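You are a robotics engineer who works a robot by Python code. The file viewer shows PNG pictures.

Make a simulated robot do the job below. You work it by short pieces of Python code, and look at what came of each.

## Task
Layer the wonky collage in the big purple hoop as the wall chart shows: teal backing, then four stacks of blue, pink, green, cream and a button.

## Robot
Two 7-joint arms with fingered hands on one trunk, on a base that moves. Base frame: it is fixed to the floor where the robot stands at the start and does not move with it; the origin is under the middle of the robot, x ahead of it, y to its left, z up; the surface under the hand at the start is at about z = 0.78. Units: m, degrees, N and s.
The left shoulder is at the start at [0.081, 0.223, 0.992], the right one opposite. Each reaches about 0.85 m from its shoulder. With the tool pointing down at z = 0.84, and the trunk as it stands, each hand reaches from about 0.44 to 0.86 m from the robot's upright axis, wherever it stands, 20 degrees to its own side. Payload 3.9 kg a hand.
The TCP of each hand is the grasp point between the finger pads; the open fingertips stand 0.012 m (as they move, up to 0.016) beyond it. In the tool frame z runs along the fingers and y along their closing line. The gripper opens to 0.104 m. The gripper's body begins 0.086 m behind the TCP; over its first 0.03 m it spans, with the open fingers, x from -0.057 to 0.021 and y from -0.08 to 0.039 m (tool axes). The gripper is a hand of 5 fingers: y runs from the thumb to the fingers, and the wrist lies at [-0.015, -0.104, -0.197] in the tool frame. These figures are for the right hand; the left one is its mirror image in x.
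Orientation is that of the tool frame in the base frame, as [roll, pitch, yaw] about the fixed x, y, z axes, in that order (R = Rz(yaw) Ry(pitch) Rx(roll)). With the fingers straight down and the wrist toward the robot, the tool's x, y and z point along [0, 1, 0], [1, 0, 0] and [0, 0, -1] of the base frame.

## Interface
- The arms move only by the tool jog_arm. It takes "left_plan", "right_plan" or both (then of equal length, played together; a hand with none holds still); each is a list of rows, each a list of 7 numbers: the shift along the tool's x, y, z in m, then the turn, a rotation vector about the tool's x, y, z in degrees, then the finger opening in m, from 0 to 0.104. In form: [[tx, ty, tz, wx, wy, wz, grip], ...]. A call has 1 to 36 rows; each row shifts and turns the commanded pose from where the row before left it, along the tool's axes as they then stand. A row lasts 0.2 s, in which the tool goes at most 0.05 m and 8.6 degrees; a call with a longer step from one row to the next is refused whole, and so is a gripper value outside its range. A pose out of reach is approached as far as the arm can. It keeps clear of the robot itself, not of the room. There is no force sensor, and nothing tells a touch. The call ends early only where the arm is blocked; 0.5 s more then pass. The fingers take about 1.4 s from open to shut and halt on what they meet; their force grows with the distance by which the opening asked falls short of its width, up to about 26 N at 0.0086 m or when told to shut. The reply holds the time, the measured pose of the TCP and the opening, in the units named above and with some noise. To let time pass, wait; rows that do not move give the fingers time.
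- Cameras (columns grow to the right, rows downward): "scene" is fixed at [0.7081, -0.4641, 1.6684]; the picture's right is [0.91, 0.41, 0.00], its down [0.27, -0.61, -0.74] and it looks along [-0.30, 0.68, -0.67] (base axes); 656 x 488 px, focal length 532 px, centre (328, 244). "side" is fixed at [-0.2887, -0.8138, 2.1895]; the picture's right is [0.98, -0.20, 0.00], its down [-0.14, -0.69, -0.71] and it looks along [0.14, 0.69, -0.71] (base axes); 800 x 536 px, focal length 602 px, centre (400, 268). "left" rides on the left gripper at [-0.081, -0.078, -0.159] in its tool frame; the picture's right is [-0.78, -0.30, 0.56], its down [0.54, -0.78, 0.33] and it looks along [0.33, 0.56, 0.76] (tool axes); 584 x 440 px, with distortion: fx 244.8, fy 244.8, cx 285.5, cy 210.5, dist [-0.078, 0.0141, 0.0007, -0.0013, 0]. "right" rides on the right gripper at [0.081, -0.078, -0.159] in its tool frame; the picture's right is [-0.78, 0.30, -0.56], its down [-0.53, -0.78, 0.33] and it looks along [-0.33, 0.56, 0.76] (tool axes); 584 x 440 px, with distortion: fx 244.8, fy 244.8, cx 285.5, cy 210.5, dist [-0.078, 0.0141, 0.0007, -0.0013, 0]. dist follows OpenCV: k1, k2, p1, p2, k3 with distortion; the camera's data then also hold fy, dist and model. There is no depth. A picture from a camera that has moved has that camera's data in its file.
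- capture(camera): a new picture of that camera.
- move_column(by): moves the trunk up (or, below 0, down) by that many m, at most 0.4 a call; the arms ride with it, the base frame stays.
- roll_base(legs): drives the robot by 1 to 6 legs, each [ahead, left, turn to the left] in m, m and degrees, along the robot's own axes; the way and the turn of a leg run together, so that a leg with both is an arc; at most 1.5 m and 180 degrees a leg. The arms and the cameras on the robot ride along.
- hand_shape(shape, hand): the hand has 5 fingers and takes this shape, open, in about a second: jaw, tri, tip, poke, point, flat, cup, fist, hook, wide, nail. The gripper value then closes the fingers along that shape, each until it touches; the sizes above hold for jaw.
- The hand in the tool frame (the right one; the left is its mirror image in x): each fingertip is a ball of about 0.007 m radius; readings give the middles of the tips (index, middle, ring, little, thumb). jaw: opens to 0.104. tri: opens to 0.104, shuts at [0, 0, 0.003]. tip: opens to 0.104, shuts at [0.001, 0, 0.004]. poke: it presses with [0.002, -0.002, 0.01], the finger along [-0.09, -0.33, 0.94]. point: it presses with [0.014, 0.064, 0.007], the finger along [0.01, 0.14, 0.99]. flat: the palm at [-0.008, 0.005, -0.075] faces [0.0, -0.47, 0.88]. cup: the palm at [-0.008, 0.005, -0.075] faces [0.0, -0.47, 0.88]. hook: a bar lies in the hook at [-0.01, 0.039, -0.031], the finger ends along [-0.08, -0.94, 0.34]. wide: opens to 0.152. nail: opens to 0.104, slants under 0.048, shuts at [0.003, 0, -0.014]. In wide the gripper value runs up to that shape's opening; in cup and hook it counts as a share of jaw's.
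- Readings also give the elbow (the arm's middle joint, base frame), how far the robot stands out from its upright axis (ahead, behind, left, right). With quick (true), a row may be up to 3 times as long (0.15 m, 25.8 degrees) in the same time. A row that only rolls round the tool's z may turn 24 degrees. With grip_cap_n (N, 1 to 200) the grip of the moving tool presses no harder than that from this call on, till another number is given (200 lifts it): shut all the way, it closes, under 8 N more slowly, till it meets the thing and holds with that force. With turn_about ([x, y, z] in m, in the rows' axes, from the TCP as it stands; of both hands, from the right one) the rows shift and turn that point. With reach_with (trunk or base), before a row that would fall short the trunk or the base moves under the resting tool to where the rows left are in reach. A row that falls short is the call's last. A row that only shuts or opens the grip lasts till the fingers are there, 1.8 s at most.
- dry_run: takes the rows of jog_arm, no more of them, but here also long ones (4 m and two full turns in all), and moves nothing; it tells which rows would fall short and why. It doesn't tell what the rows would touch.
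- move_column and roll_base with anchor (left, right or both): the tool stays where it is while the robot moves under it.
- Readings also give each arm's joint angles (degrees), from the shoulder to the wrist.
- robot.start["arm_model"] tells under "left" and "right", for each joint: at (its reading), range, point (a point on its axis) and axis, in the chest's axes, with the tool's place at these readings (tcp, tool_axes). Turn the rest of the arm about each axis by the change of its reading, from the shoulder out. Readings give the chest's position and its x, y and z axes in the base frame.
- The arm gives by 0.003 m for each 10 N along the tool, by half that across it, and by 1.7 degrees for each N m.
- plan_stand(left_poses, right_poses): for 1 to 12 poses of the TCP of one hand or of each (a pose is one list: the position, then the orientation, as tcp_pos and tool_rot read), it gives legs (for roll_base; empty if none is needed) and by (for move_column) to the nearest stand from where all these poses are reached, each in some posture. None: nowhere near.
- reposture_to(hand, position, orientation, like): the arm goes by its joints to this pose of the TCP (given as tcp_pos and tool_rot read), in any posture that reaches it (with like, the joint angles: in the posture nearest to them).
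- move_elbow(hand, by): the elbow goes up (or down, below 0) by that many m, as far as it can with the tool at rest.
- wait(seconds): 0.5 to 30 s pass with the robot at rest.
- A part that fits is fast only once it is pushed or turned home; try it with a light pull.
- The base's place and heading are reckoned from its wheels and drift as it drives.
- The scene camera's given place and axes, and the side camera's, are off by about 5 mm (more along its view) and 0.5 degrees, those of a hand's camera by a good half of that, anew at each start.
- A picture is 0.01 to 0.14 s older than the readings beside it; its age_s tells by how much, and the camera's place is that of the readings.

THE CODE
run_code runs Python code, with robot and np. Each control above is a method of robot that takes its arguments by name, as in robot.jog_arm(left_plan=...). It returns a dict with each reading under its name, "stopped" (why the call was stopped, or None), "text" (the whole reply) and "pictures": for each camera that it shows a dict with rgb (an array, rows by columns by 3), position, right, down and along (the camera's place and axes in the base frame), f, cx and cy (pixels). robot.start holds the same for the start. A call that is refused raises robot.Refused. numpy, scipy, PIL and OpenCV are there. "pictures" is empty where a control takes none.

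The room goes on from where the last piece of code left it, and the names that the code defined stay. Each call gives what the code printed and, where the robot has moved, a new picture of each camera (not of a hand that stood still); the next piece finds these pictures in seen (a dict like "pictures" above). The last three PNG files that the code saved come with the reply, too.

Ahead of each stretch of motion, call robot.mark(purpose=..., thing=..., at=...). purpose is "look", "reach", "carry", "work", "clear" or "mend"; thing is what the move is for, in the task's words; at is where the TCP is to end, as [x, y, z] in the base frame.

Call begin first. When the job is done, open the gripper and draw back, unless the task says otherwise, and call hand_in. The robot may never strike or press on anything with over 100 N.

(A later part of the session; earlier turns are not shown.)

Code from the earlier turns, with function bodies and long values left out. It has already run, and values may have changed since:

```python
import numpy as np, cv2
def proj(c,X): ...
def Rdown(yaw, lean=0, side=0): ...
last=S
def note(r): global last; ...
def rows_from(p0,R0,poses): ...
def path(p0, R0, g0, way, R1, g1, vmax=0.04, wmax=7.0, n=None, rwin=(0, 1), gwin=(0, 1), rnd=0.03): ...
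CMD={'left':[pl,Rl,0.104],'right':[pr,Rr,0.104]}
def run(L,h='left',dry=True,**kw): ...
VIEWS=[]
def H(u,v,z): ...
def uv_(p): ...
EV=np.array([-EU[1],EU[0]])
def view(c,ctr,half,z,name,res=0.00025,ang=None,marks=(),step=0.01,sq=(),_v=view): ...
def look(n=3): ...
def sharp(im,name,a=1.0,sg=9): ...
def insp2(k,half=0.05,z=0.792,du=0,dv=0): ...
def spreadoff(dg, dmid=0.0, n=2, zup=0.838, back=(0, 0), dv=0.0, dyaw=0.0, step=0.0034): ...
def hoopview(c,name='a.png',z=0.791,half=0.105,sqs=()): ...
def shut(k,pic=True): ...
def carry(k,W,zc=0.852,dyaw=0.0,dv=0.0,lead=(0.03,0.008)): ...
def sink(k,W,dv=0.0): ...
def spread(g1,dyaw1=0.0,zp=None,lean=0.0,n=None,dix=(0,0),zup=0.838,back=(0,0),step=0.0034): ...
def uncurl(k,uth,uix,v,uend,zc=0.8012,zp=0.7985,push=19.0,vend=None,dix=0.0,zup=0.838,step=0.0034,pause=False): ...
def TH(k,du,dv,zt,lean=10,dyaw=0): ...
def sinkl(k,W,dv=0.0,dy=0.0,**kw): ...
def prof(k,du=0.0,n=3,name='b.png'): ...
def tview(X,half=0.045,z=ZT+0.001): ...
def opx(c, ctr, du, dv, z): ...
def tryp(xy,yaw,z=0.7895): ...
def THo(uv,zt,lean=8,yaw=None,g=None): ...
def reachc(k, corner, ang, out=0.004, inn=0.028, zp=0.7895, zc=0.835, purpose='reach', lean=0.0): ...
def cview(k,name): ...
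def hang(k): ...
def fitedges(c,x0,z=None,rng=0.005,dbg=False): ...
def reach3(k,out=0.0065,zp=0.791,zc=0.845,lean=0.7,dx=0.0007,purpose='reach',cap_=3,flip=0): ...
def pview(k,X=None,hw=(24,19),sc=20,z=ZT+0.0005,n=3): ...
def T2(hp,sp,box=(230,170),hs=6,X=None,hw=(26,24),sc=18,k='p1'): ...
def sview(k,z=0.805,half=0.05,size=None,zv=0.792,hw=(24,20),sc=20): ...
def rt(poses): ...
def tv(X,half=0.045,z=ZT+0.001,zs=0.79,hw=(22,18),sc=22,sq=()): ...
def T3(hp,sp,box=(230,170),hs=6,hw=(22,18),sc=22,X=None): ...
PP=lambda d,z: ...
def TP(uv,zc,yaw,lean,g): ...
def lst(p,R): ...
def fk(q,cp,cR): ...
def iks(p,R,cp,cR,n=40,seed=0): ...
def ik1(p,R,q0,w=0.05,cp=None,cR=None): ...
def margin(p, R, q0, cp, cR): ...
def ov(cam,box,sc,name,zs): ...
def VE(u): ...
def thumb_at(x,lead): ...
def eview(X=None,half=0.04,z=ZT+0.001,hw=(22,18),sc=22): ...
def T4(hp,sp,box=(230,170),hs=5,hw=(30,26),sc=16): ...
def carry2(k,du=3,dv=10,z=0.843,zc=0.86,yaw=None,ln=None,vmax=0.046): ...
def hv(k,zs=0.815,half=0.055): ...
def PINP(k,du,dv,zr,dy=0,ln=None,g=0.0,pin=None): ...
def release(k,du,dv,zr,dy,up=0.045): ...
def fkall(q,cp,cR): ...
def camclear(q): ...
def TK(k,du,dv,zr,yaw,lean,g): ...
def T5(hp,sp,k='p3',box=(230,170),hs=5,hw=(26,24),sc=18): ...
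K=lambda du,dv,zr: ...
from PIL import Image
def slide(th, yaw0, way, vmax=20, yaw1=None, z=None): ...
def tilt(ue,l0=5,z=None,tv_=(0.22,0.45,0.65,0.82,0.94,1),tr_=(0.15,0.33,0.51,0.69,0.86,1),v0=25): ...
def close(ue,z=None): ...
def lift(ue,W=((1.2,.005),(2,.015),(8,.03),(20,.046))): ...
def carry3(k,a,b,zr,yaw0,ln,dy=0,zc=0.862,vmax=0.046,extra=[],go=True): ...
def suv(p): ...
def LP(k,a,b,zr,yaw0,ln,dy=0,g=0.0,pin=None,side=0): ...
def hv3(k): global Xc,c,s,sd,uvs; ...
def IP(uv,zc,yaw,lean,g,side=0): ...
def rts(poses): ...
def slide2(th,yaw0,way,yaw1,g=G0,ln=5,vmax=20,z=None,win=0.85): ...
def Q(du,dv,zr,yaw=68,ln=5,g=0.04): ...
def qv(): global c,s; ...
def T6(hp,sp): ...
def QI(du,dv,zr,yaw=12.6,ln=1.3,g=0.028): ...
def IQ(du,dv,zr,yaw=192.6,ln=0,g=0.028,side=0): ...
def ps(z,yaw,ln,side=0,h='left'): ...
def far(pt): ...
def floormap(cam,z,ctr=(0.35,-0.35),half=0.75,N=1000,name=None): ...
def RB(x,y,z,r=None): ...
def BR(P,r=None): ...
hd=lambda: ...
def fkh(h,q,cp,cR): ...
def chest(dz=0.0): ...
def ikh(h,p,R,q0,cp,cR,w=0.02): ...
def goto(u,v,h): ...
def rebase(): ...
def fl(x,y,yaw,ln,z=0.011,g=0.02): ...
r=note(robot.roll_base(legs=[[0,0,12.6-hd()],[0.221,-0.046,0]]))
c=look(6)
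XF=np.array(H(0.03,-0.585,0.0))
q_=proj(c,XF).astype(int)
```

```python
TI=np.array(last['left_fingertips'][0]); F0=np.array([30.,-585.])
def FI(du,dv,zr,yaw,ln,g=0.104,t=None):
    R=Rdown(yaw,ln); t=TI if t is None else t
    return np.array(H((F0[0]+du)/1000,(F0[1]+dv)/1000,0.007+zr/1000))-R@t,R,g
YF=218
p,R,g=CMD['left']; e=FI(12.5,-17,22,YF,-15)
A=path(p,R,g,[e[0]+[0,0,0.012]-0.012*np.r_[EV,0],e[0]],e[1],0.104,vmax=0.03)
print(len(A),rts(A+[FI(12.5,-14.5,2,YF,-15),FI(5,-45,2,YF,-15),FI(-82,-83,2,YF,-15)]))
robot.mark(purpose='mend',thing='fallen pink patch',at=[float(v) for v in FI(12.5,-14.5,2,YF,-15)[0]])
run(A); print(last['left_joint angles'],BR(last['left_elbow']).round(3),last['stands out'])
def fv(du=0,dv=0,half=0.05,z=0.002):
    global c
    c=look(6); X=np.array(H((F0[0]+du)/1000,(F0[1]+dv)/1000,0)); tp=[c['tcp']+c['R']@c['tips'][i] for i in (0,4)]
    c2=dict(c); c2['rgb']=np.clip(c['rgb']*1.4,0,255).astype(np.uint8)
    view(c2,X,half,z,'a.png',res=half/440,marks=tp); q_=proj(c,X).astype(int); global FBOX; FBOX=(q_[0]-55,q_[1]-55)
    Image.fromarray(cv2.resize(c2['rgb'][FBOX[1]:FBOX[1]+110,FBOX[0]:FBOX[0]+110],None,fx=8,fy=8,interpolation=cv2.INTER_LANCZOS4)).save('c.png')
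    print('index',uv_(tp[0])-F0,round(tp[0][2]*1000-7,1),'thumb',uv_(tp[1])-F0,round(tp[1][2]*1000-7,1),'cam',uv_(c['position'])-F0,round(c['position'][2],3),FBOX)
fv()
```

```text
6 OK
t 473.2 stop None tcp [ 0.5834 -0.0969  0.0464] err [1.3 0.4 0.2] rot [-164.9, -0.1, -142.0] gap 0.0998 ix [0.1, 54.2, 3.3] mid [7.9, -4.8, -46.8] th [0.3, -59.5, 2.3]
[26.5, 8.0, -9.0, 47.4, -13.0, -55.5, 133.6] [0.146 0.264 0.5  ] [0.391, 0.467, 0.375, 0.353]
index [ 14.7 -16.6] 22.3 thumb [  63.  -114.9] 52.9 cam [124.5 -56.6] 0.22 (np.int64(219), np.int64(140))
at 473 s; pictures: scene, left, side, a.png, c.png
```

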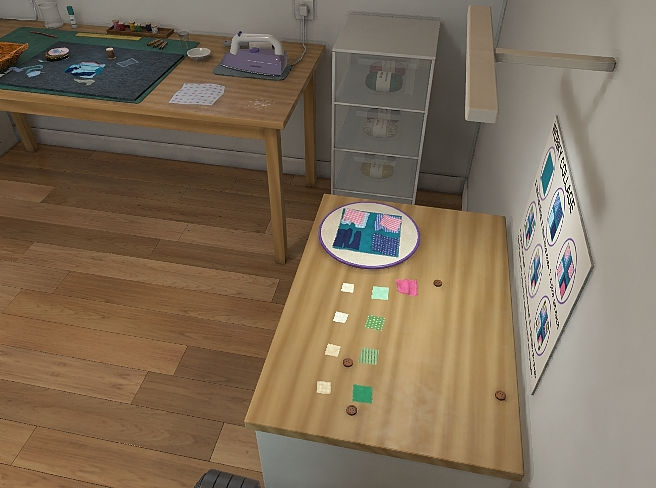

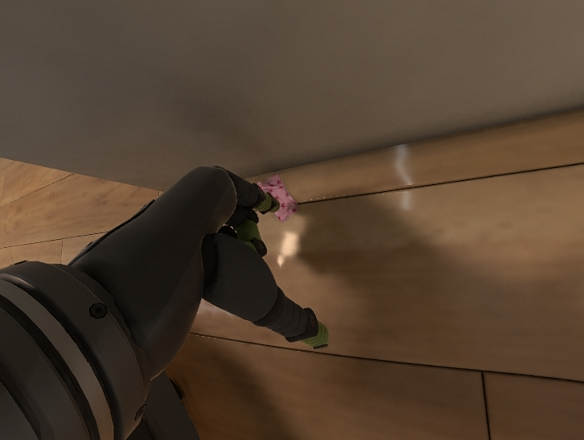

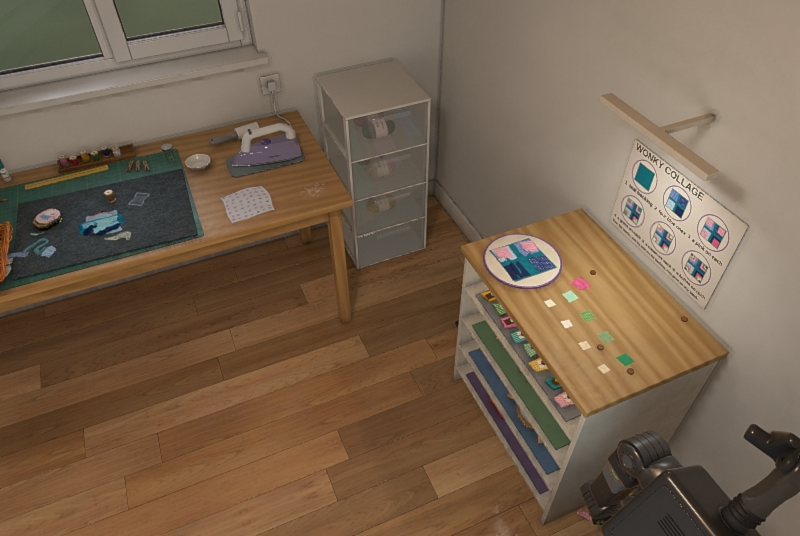

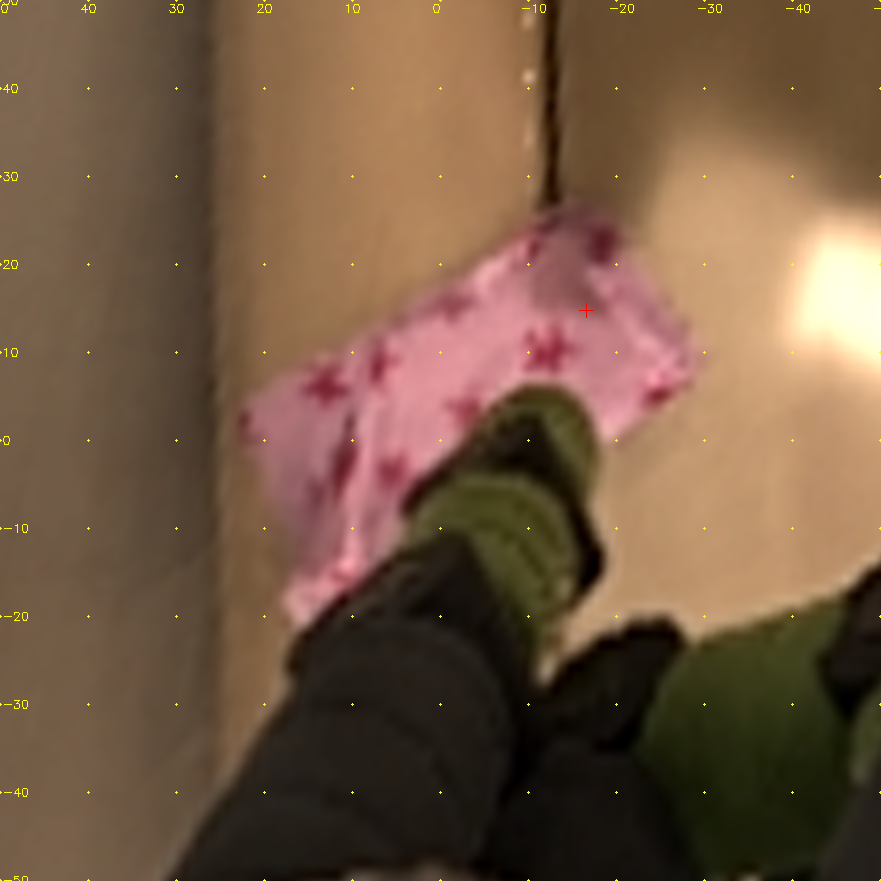

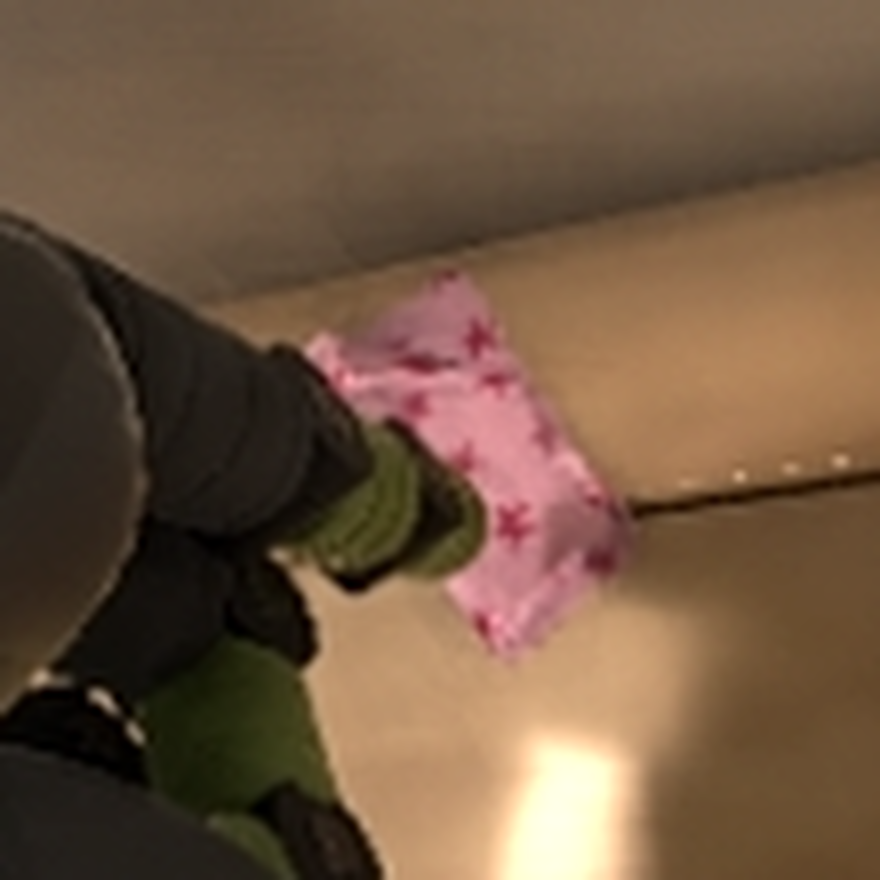

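```python
I_=np.eye(3); a=np.array([11.5,-14.5]); b=np.array([-83.,-82.])
P=path(np.r_[a/1000,0],I_,0,[np.r_[(a+[-8,-30])/1000,0],np.r_[b/1000,0]],I_,0,vmax=0.018)
L=[FI(*a,11,YF,-15),FI(*a,4.5,YF,-15),FI(*a,1.6,YF,-15)]+[FI(*(q[0][:2]*1000),1.6,YF,-15) for q in P]
robot.mark(purpose='mend',thing='fallen pink patch',at=[float(v) for v in L[-1][0]])
run(L); fv(-95,-68)
```

```text
t 476.2 stop None tcp [ 0.502  -0.1823  0.0272] err [ 0.2 -1.9  1.4] rot [-165.1, 0.1, -142.1] gap 0.0998 ix [0.1, 54.2, 3.3] mid [7.9, -4.8, -46.8] th [0.3, -59.5, 2.3]
index [-82.4 -84.3] 2.7 thumb [ -34.3 -182.8] 32.9 cam [  27.3 -125.2] 0.2 (np.int64(211), np.int64(136))
at 476 s; pictures: scene, left, side, a.png, c.png
```

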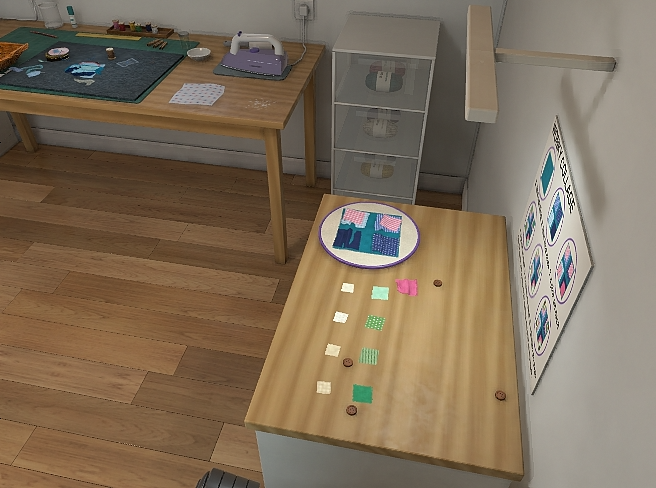

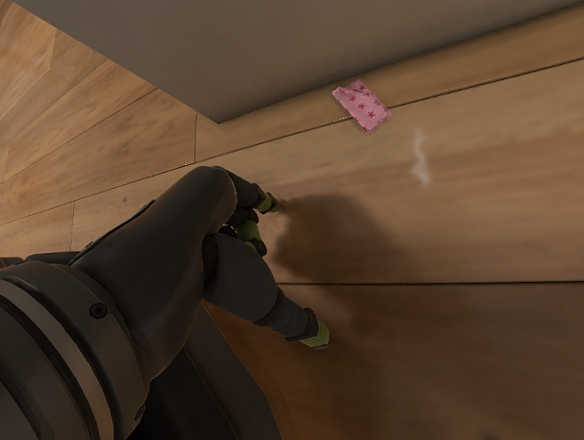

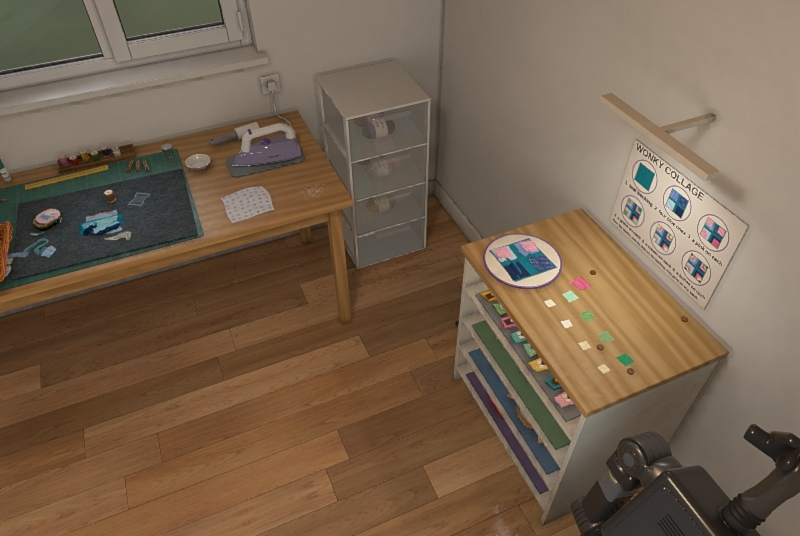

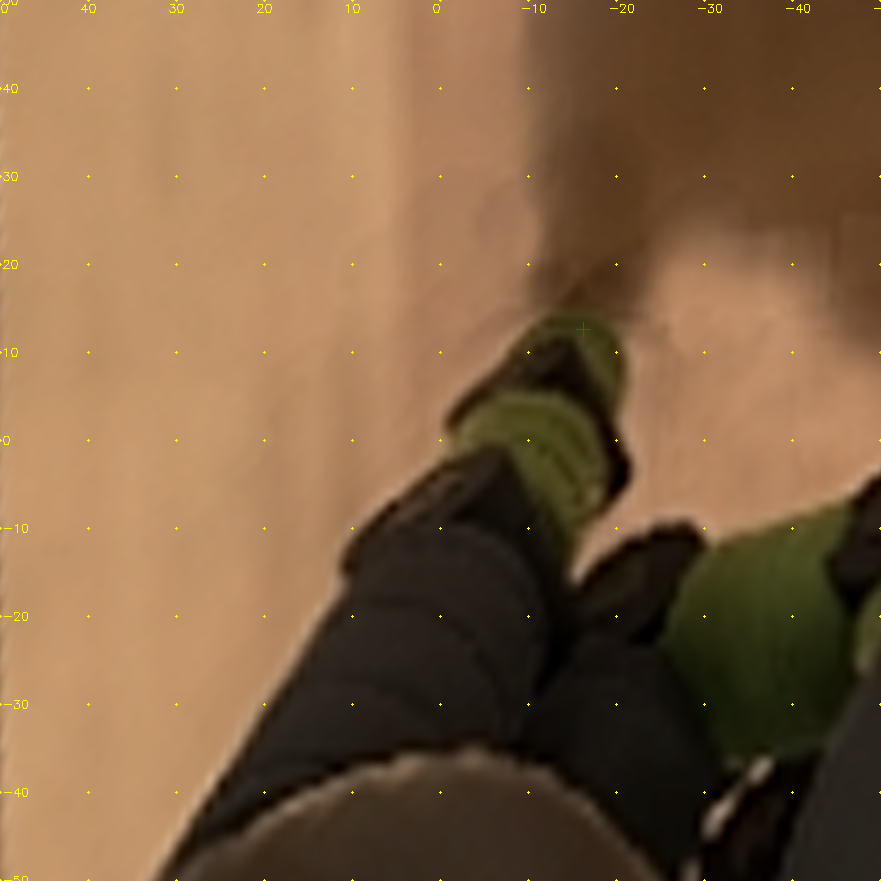

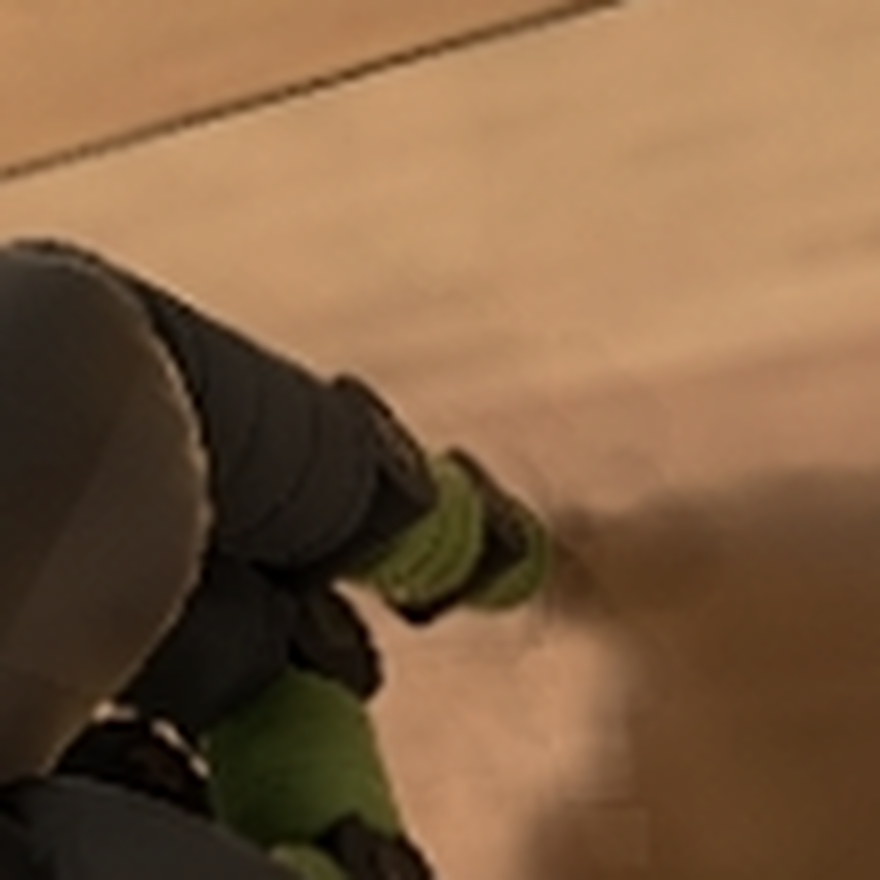

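```python
FV1=VIEWS[-2]; fv(0,0)
```

```text
index [-82.4 -84.3] 2.7 thumb [ -34.3 -182.8] 32.9 cam [  27.3 -125.2] 0.2 (np.int64(302), np.int64(45))
at 476 s; pictures: a.png, c.png
```

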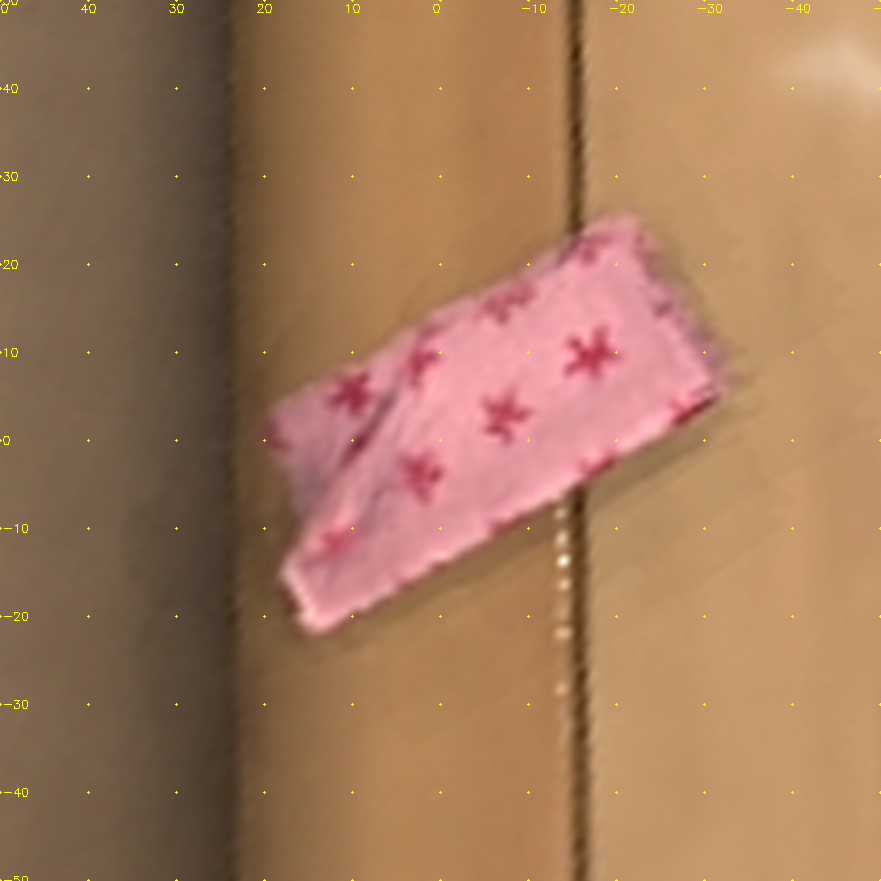

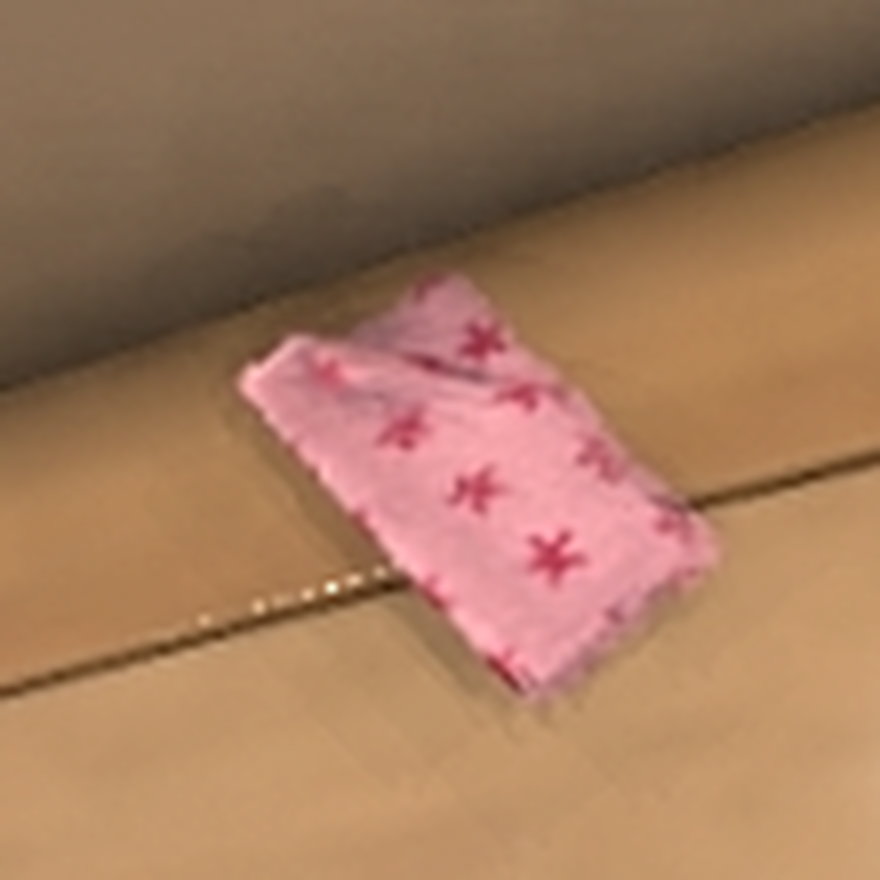

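```python
YF=193; LF=-7
p,R,g=CMD['left']; e=FI(20,-1,15,YF,LF)
A=path(p,R,g,[p+[0.005,0.005,0.022],e[0]+[0,0,0.008]-0.025*np.r_[EV,0],e[0]],e[1],0.104,vmax=0.03)
print(len(A),rts(A+[FI(19.5,0,3.3,YF,LF),FI(-15,-23,3.3,YF,LF),FI(-50,-46,3.3,YF+10,LF)]))
robot.mark(purpose='mend',thing='fallen pink patch',at=[float(v) for v in FI(19.5,0,3.3,YF,LF)[0]])
run(A); print(last['left_joint angles'],BR(last['left_elbow']).round(3),last['stands out']); fv()
```

```text
6 OK
t 478.7 stop None tcp [ 0.5657 -0.0926  0.0311] err [-0.8 -1.  -0.8] rot [-173.0, -0.1, -166.9] gap 0.0998 ix [0.1, 54.2, 3.3] mid [7.9, -4.8, -46.8] th [0.3, -59.5, 2.3]
[26.4, 8.6, -19.2, 40.8, -28.8, -48.8, 132.6] [0.143 0.265 0.501] [0.391, 0.467, 0.385, 0.353]
index [19.7 -1.9] 14.1 thumb [  22.2 -114.6] 28.9 cam [ 103.3 -110.5] 0.198 (np.int64(214), np.int64(163))
at 479 s; pictures: scene, left, side, a.png, c.png
```

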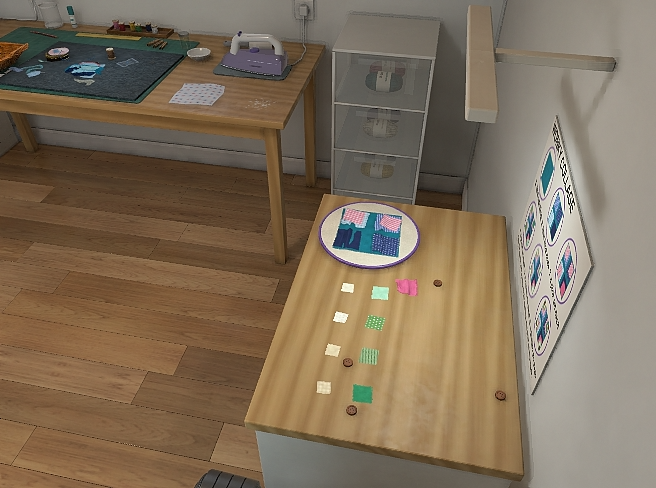

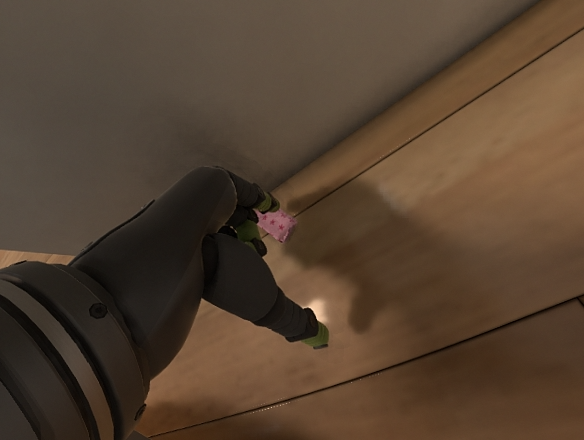

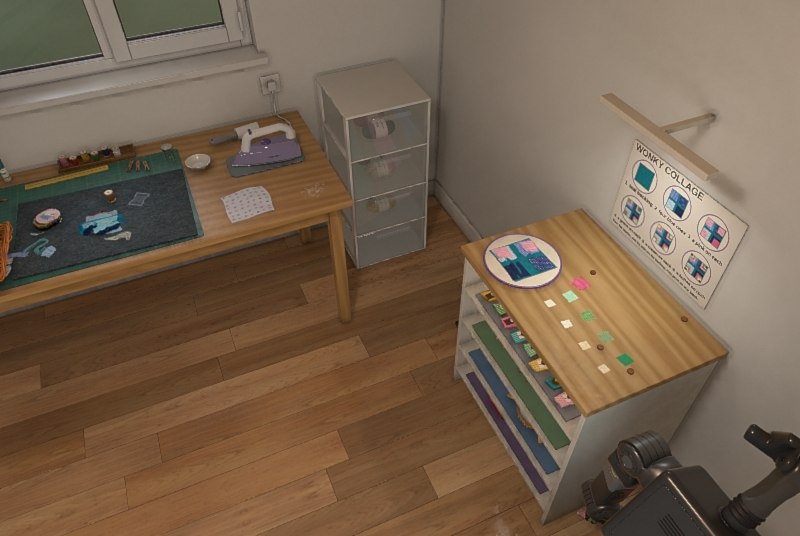

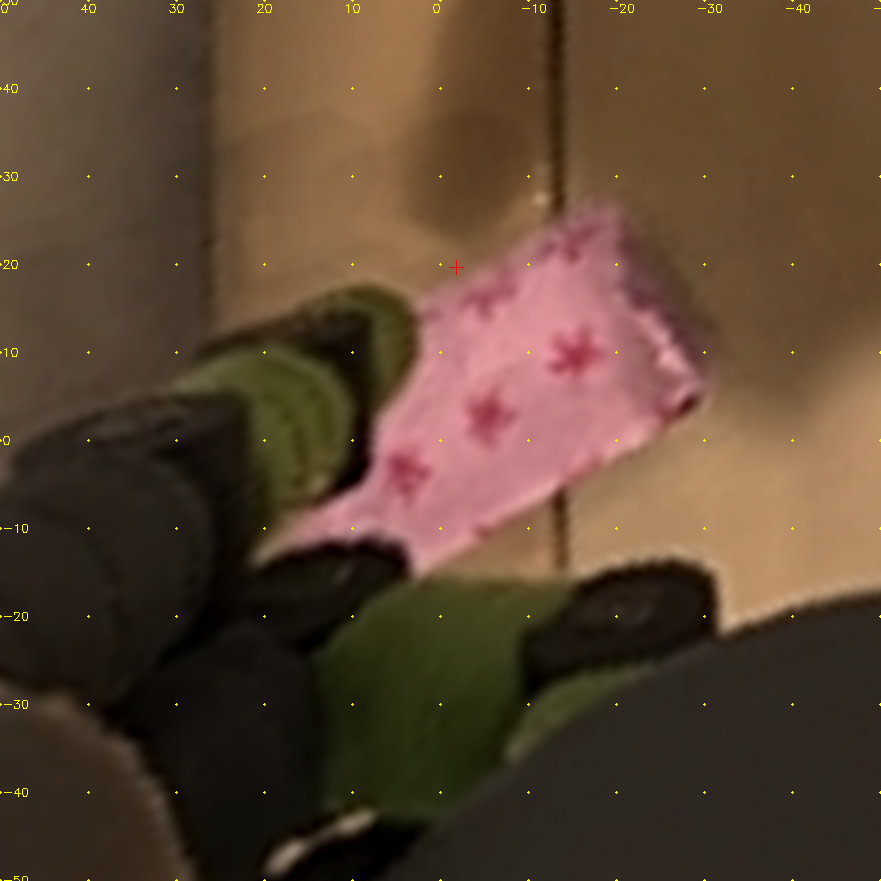

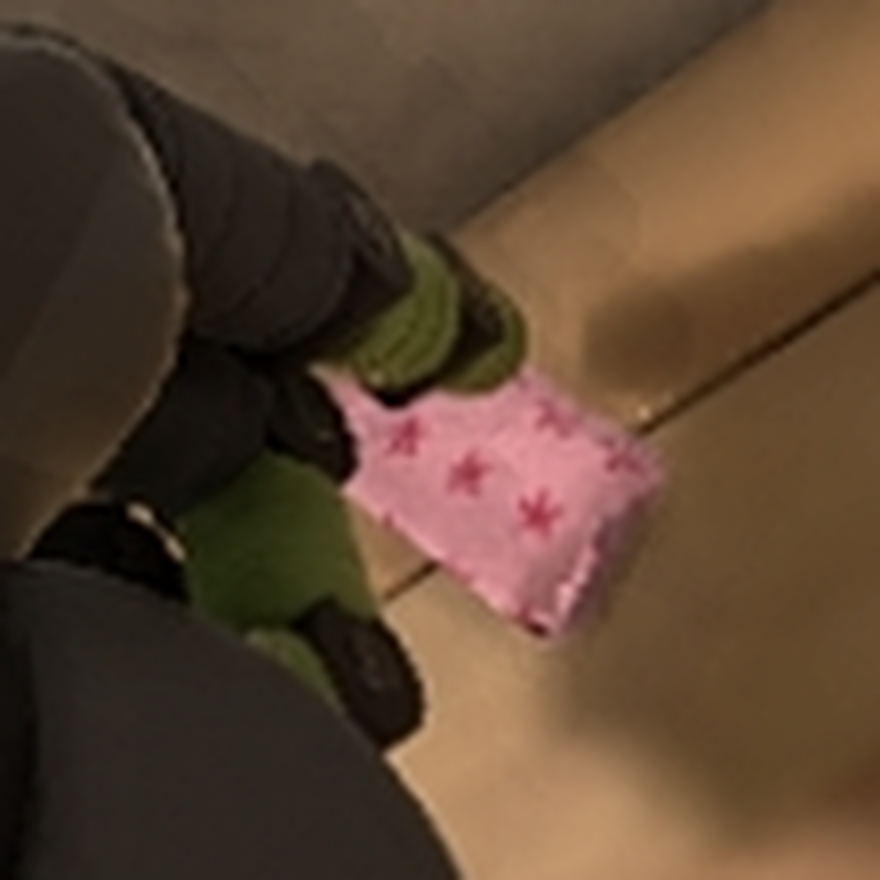

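```python
a=np.array([22.,2.5]); d=np.array([-0.89,-0.45])
L=[FI(*(a+[0.5,0]),7.5,YF,LF),FI(*a,3.6,YF,LF)]+[FI(*(a+d*t),3.6,YF,LF) for t in (6,15,25,35,43)]
run(L); fv(-25,-18)
```

```text
t 481.1 stop None tcp [ 0.5341 -0.1133  0.02  ] err [-0.1  1.2 -0.5] rot [-173.1, -0.1, -166.9] gap 0.0998 ix [0.1, 54.2, 3.3] mid [7.9, -4.8, -46.8] th [0.3, -59.5, 2.3]
index [-15.2 -15.8] 2.9 thumb [ -12.7 -128.5] 17.5 cam [  68.2 -124.7] 0.187 (np.int64(216), np.int64(159))
at 481 s; pictures: scene, left, side, a.png, c.png
```

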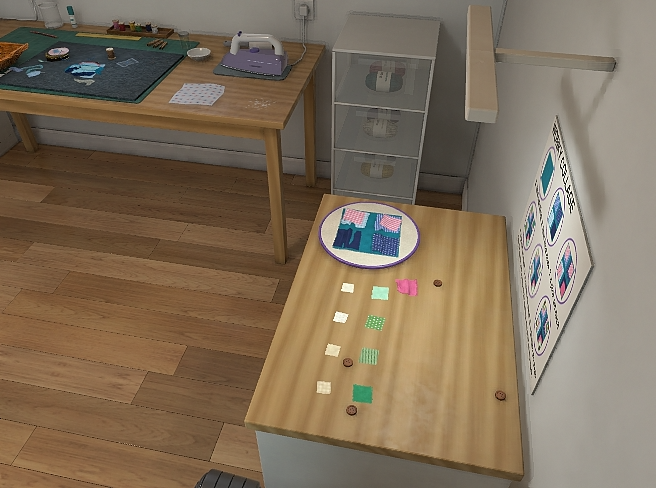

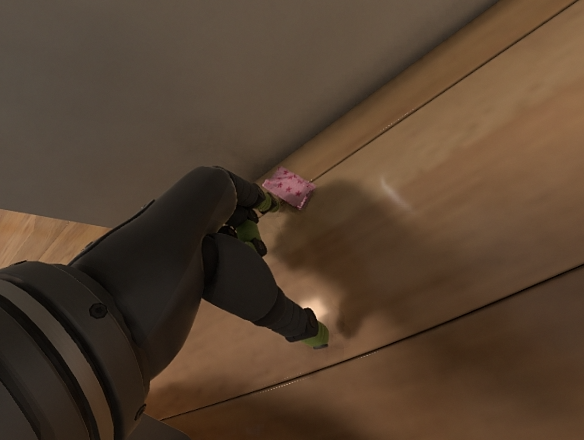

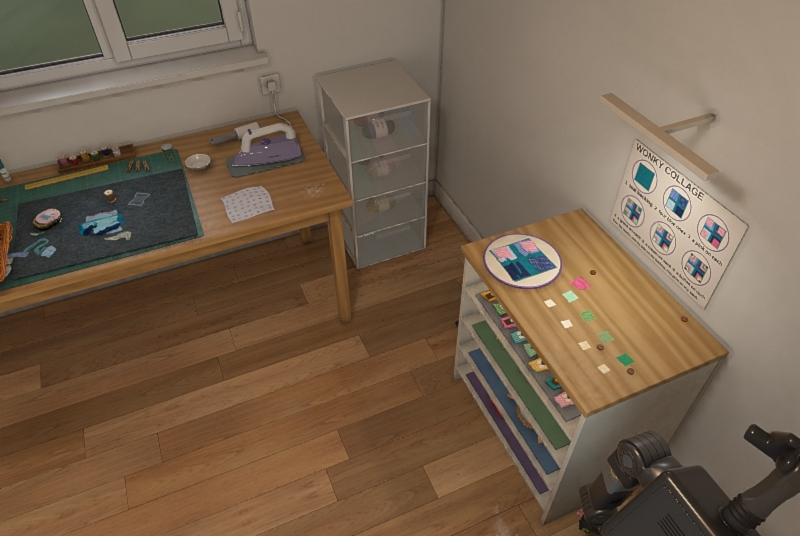

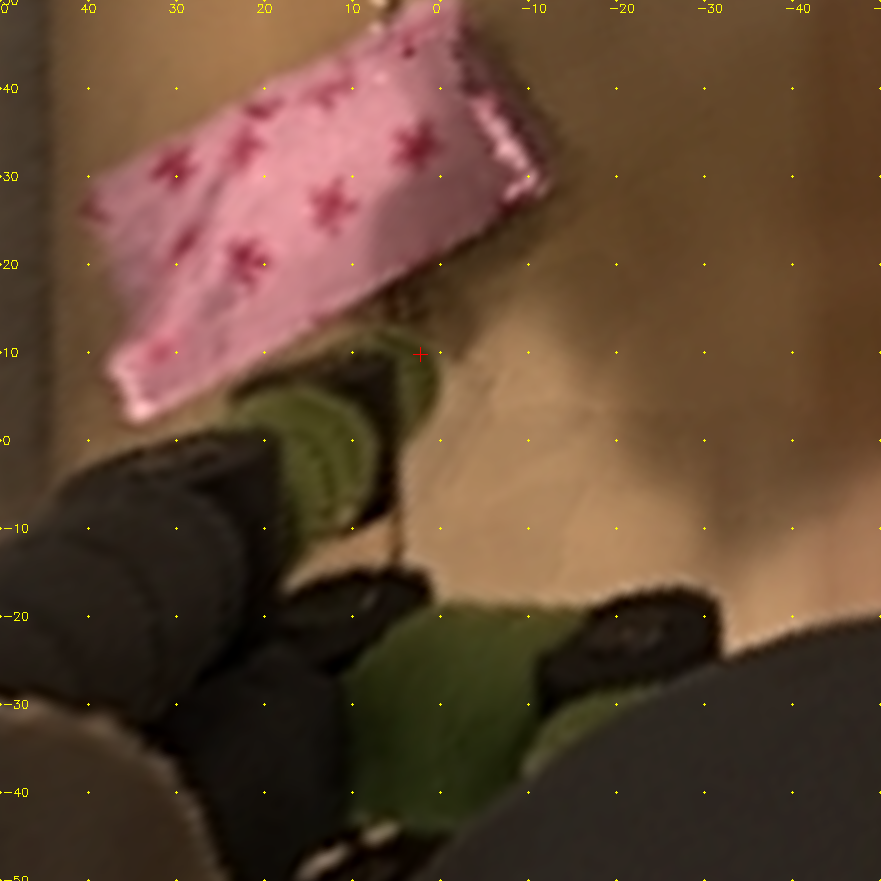

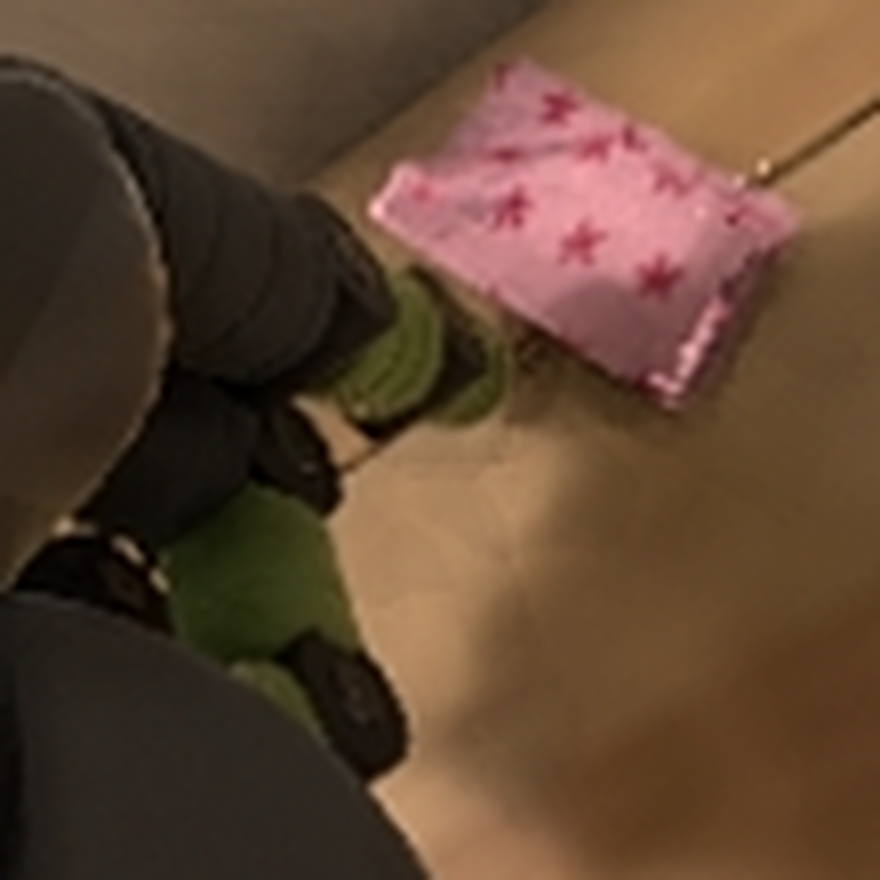

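```python
def simpush(x0,way,mu=0.5,cc=15.0,rad=6.8,step=0.25,hw=(25.5,12.5)):
    # x0: (u,v,angle of crown normal); body x = crown normal
    x=np.array(x0,float); pts=np.array(way,float); out=[]
    s=np.r_[0,np.cumsum(np.linalg.norm(np.diff(pts,axis=0),axis=1))]; T=np.arange(0,s[-1],step); F=np.c_[np.interp(T,s,pts[:,0]),np.interp(T,s,pts[:,1])]
    for i in range(1,len(F)):
        a=np.radians(x[2]); Rm=np.array([[np.cos(a),-np.sin(a)],[np.sin(a),np.cos(a)]]); f=Rm.T@(F[i]-x[:2]); cpt=np.clip(f,[-hw[1],-hw[0]],[hw[1],hw[0]]); dd=np.linalg.norm(f-cpt)
        if dd<rad and dd>0:
            n=(cpt-f)/dd; t=np.array([-n[1],n[0]]); vp=Rm.T@(F[i]-F[i-1]); r=np.array([-cpt[1],cpt[0]]); M=np.eye(2)+np.outer(r,r)/cc**2
            want=n*(rad-dd)+t*(vp@t); ff=np.linalg.solve(M,want)
            if abs(ff@t)>mu*(ff@n): ff=n+t*mu*np.sign(ff@t); ff*=(rad-dd)/(n@M@ff)
            x[:2]+=Rm@ff; x[2]+=np.degrees(r@ff/cc**2)
        out.append((*F[i],*x,f[1]))
    return np.array(out)
x0=(4,-5,212)
for way in ([(-26,2),(30,4)],[(-26,2),(-12,4),(10,4),(30,-4),(45,-22),(50,-45)],[(-26,0),(-12,4),(20,4),(40,-6),(52,-25),(55,-45)]):
  for mu in (0.3,0.7):
    o=simpush(x0,way,mu); print(mu,o[np.linspace(0,len(o)-1,7).astype(int)].round().astype(int).tolist())
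```

```text
0.3 [[-26, 2, 4, -5, 212, -22], [-17, 2, 7, -4, 202, -15], [-7, 3, 13, -5, 189, -10], [2, 3, 21, -6, 178, -9], [11, 3, 28, -8, 166, -7], [20, 4, 35, -10, 152, -6], [30, 4, 41, -12, 138, -5]]
0.7 [[-26, 2, 4, -5, 212, -22], [-17, 2, 8, -6, 204, -17], [-7, 3, 15, -8, 193, -15], [2, 3, 22, -10, 181, -14], [11, 3, 27, -13, 167, -12], [20, 4, 33, -14, 152, -10], [30, 4, 38, -15, 134, -8]]
0.3 [[-26, 2, 4, -5, 212, -22], [-9, 4, 12, -5, 189, -12], [9, 4, 26, -9, 166, -8], [25, -2, 38, -17, 149, -6], [38, -13, 49, -30, 138, -5], [46, -28, 58, -44, 134, -3], [50, -45, 65, -57, 143, 0]]
0.7 [[-26, 2, 4, -5, 212, -22], [-9, 4, 14, -7, 193, -16], [9, 4, 25, -13, 169, -13], [25, -2, 35, -21, 146, -11], [38, -13, 42, -34, 125, -8], [46, -28, 46, -48, 107, -6], [50, -45, 47, -64, 94, -4]]
0.3 [[-26, 0, 4, -5, 212, -20], [-8, 4, 13, -5, 188, -12], [11, 4, 27, -9, 164, -8], [28, 0, 40, -16, 141, -5], [43, -11, 51, -28, 123, -3], [52, -26, 58, -45, 115, -2], [55, -45, 62, -63, 120, -3]]
0.7 [[-26, 0, 4, -5, 212, -20], [-8, 4, 14, -7, 192, -16], [11, 4, 27, -13, 167, -13], [28, 0, 36, -20, 138, -9], [43, -11, 44, -31, 110, -6], [52, -26, 48, -45, 86, -3], [55, -45, 47, -62, 68, -1]]
at 481 s; pictures: none, as the robot has not moved
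```

```python
def fpath(way,zr,ln,vmax=0.011,yaw=None,start=None):
    P=path(np.r_[np.array(way[0])/1000,0],I_,0,[np.r_[np.array(w)/1000,0] for w in way[1:]],I_,0,vmax=vmax,rnd=0.012)
    ln=np.broadcast_to(ln,2); n=len(P); return [FI(*(q[0][:2]*1000),zr,YF if yaw is None else yaw,ln[0]+(ln[1]-ln[0])*(i+1)/n) for i,q in enumerate(P)]
L=[FI(-22,-9,2.2,YF,LF),FI(-26,0,1.0,YF,LF)]+fpath([(-26,0),(-13,3.5),(12,3.5)],1.0,LF)
print(len(L),rts(L+fpath([(12,3.5),(30,-4),(44,-22),(49,-45)],1.0,(LF,-14))))
run(L); fv(20,-10)
```

```text
7 OK
t 482.9 stop None tcp [ 0.5575 -0.0886  0.017 ] err [-0.3  0.2 -0.9] rot [-173.0, -0.1, -166.9] gap 0.1039 ix [-1.2, 58.0, 1.9] mid [7.9, -4.8, -46.8] th [0.3, -59.5, 2.3]
index [13.9  7.4] 1.1 thumb [  15.1 -109.2] 15.0 cam [  96.  -105.2] 0.184 (np.int64(233), np.int64(159))
at 483 s; pictures: scene, left, side, a.png, c.png
```

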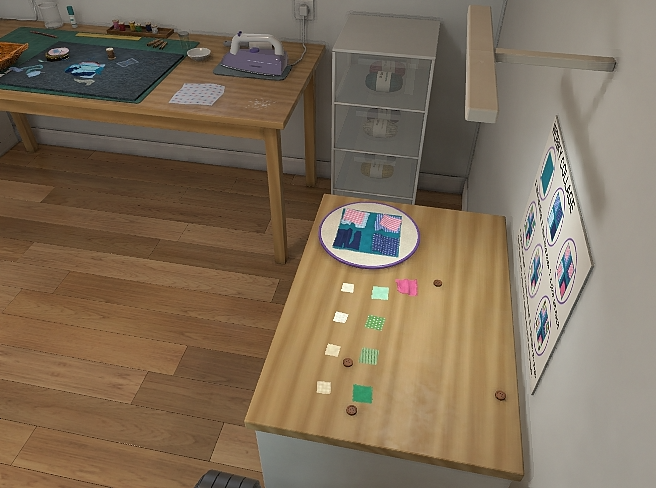

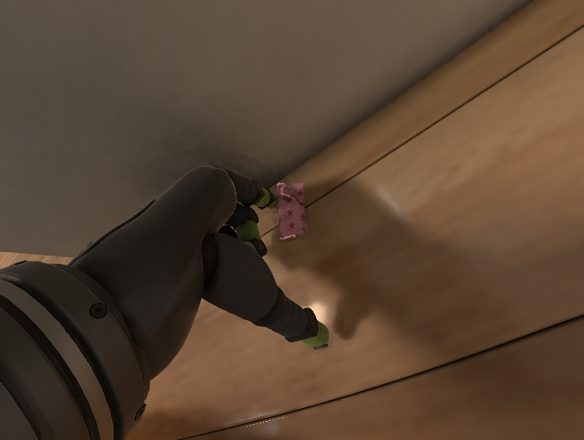

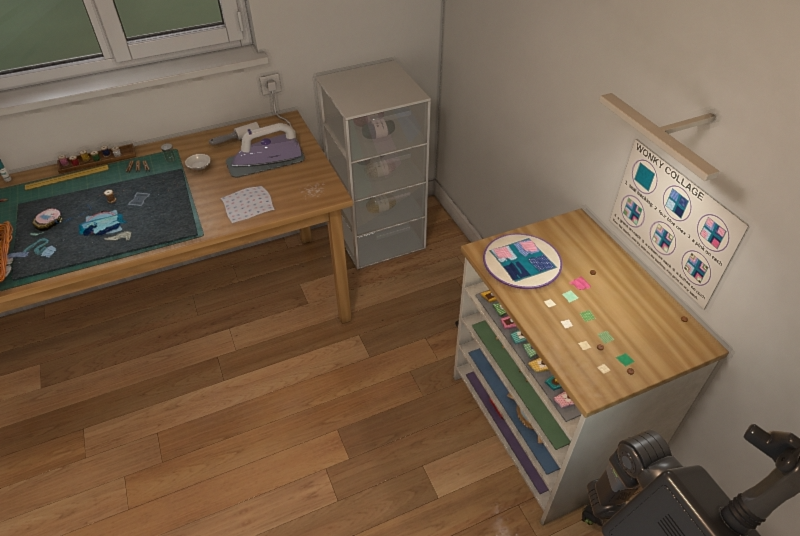

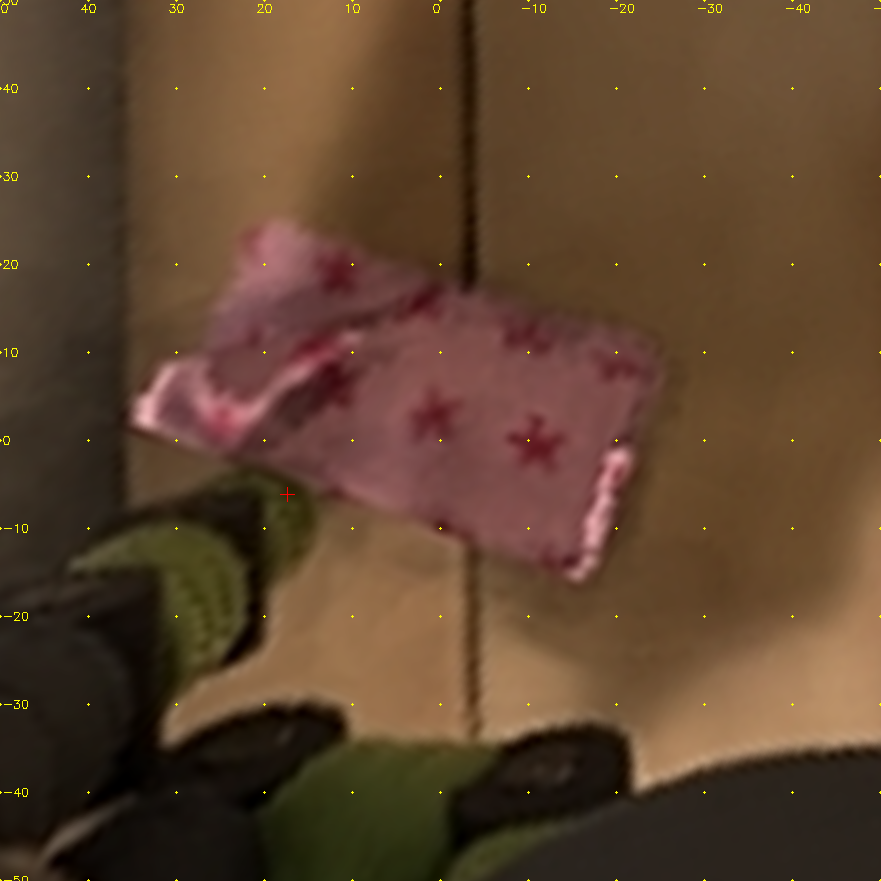

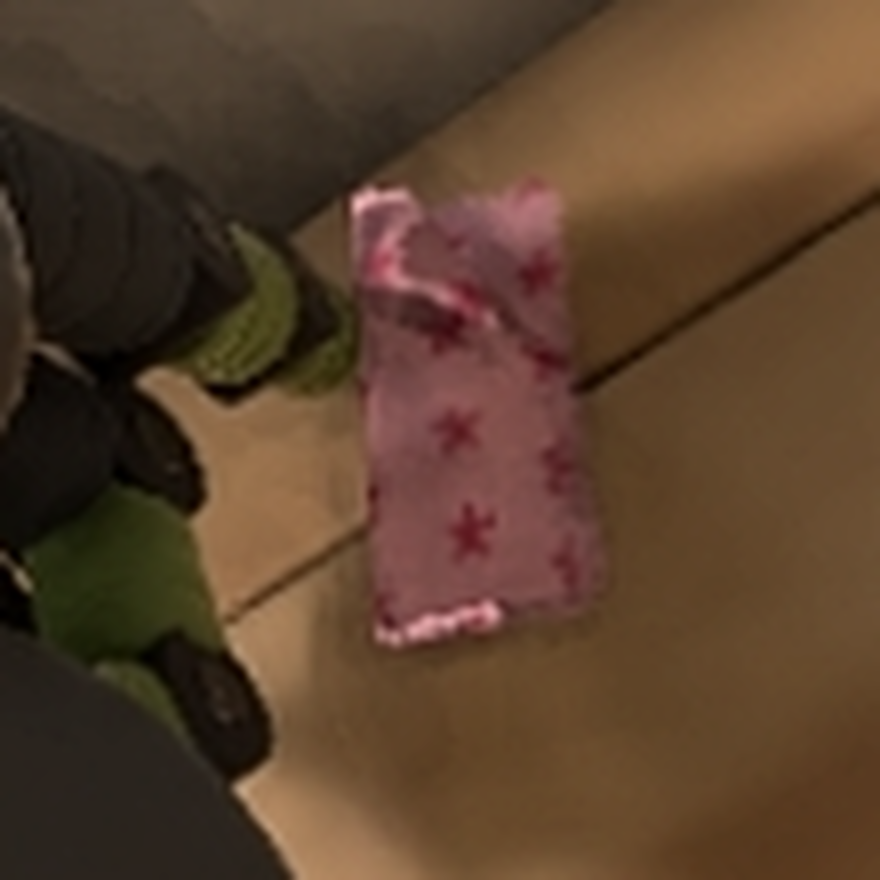

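```python
for mu in (0.2,0.4,0.7):
    o=simpush((4,-5,212),[(-26,0),(-12,6),(13.5,7.2)],mu); print(mu,o[-1].round(1))
TI=np.array(last['left_fingertips'][0]); p,R,g=CMD['left']; a=uv_(p+R@TI)-F0; print(a,(p+R@TI)[2])
for way in ([a,(22,0),(30,-12),(42,-30),(52,-45)],[a,(11,5),(8,-3),(25,-10),(40,-24),(52,-42)],[a,(20,2),(28,-8),(44,-26),(56,-42)]):
  for mu in (0.3,0.6):
    o=simpush((30,-5.5,161),way,mu); print(mu,o[np.linspace(0,len(o)-1,6).astype(int)].round().astype(int).tolist())
```

```text
0.2 [ 13.5   7.2  27.2  -8.2 152.2  -7.4]
0.4 [ 13.5   7.2  26.4 -10.2 153.7 -10. ]
0.7 [ 13.5   7.2  26.  -12.2 156.1 -12.9]
[13.2  7.5] 0.008926461107358289
0.3 [[13, 7, 30, -6, 161, -7], [23, -1, 39, -13, 157, -4], [30, -12, 48, -20, 161, -1], [37, -23, 57, -25, 170, 1], [45, -34, 64, -28, 183, 5], [52, -45, 68, -28, 194, 12]]
0.6 [[13, 7, 30, -6, 161, -7], [23, -1, 39, -14, 159, -6], [30, -12, 47, -24, 163, -6], [37, -23, 55, -32, 168, -5], [45, -34, 63, -39, 175, -4], [52, -45, 71, -44, 185, -1]]
0.3 [[13, 7, 30, -6, 161, -7], [10, -4, 30, -6, 161, 5], [24, -10, 43, -8, 174, 3], [34, -19, 52, -10, 191, 5], [44, -30, 57, -10, 202, 13], [52, -42, 58, -10, 207, 26]]
0.6 [[13, 7, 30, -6, 161, -7], [10, -4, 30, -6, 161, 5], [24, -10, 43, -8, 174, 3], [34, -19, 53, -12, 194, 2], [44, -30, 57, -13, 206, 10], [52, -42, 58, -13, 209, 22]]
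0.3 [[13, 7, 30, -6, 161, -7], [23, -2, 39, -13, 157, -4], [31, -12, 48, -20, 160, -2], [40, -21, 58, -27, 166, -1], [48, -31, 67, -31, 176, 2], [56, -42, 74, -33, 188, 6]]
0.6 [[13, 7, 30, -6, 161, -7], [23, -2, 39, -14, 160, -6], [31, -12, 47, -24, 161, -6], [40, -21, 56, -33, 162, -7], [48, -31, 65, -43, 164, -6], [56, -42, 74, -52, 168, -6]]
at 483 s; pictures: none, as the robot has not moved
```

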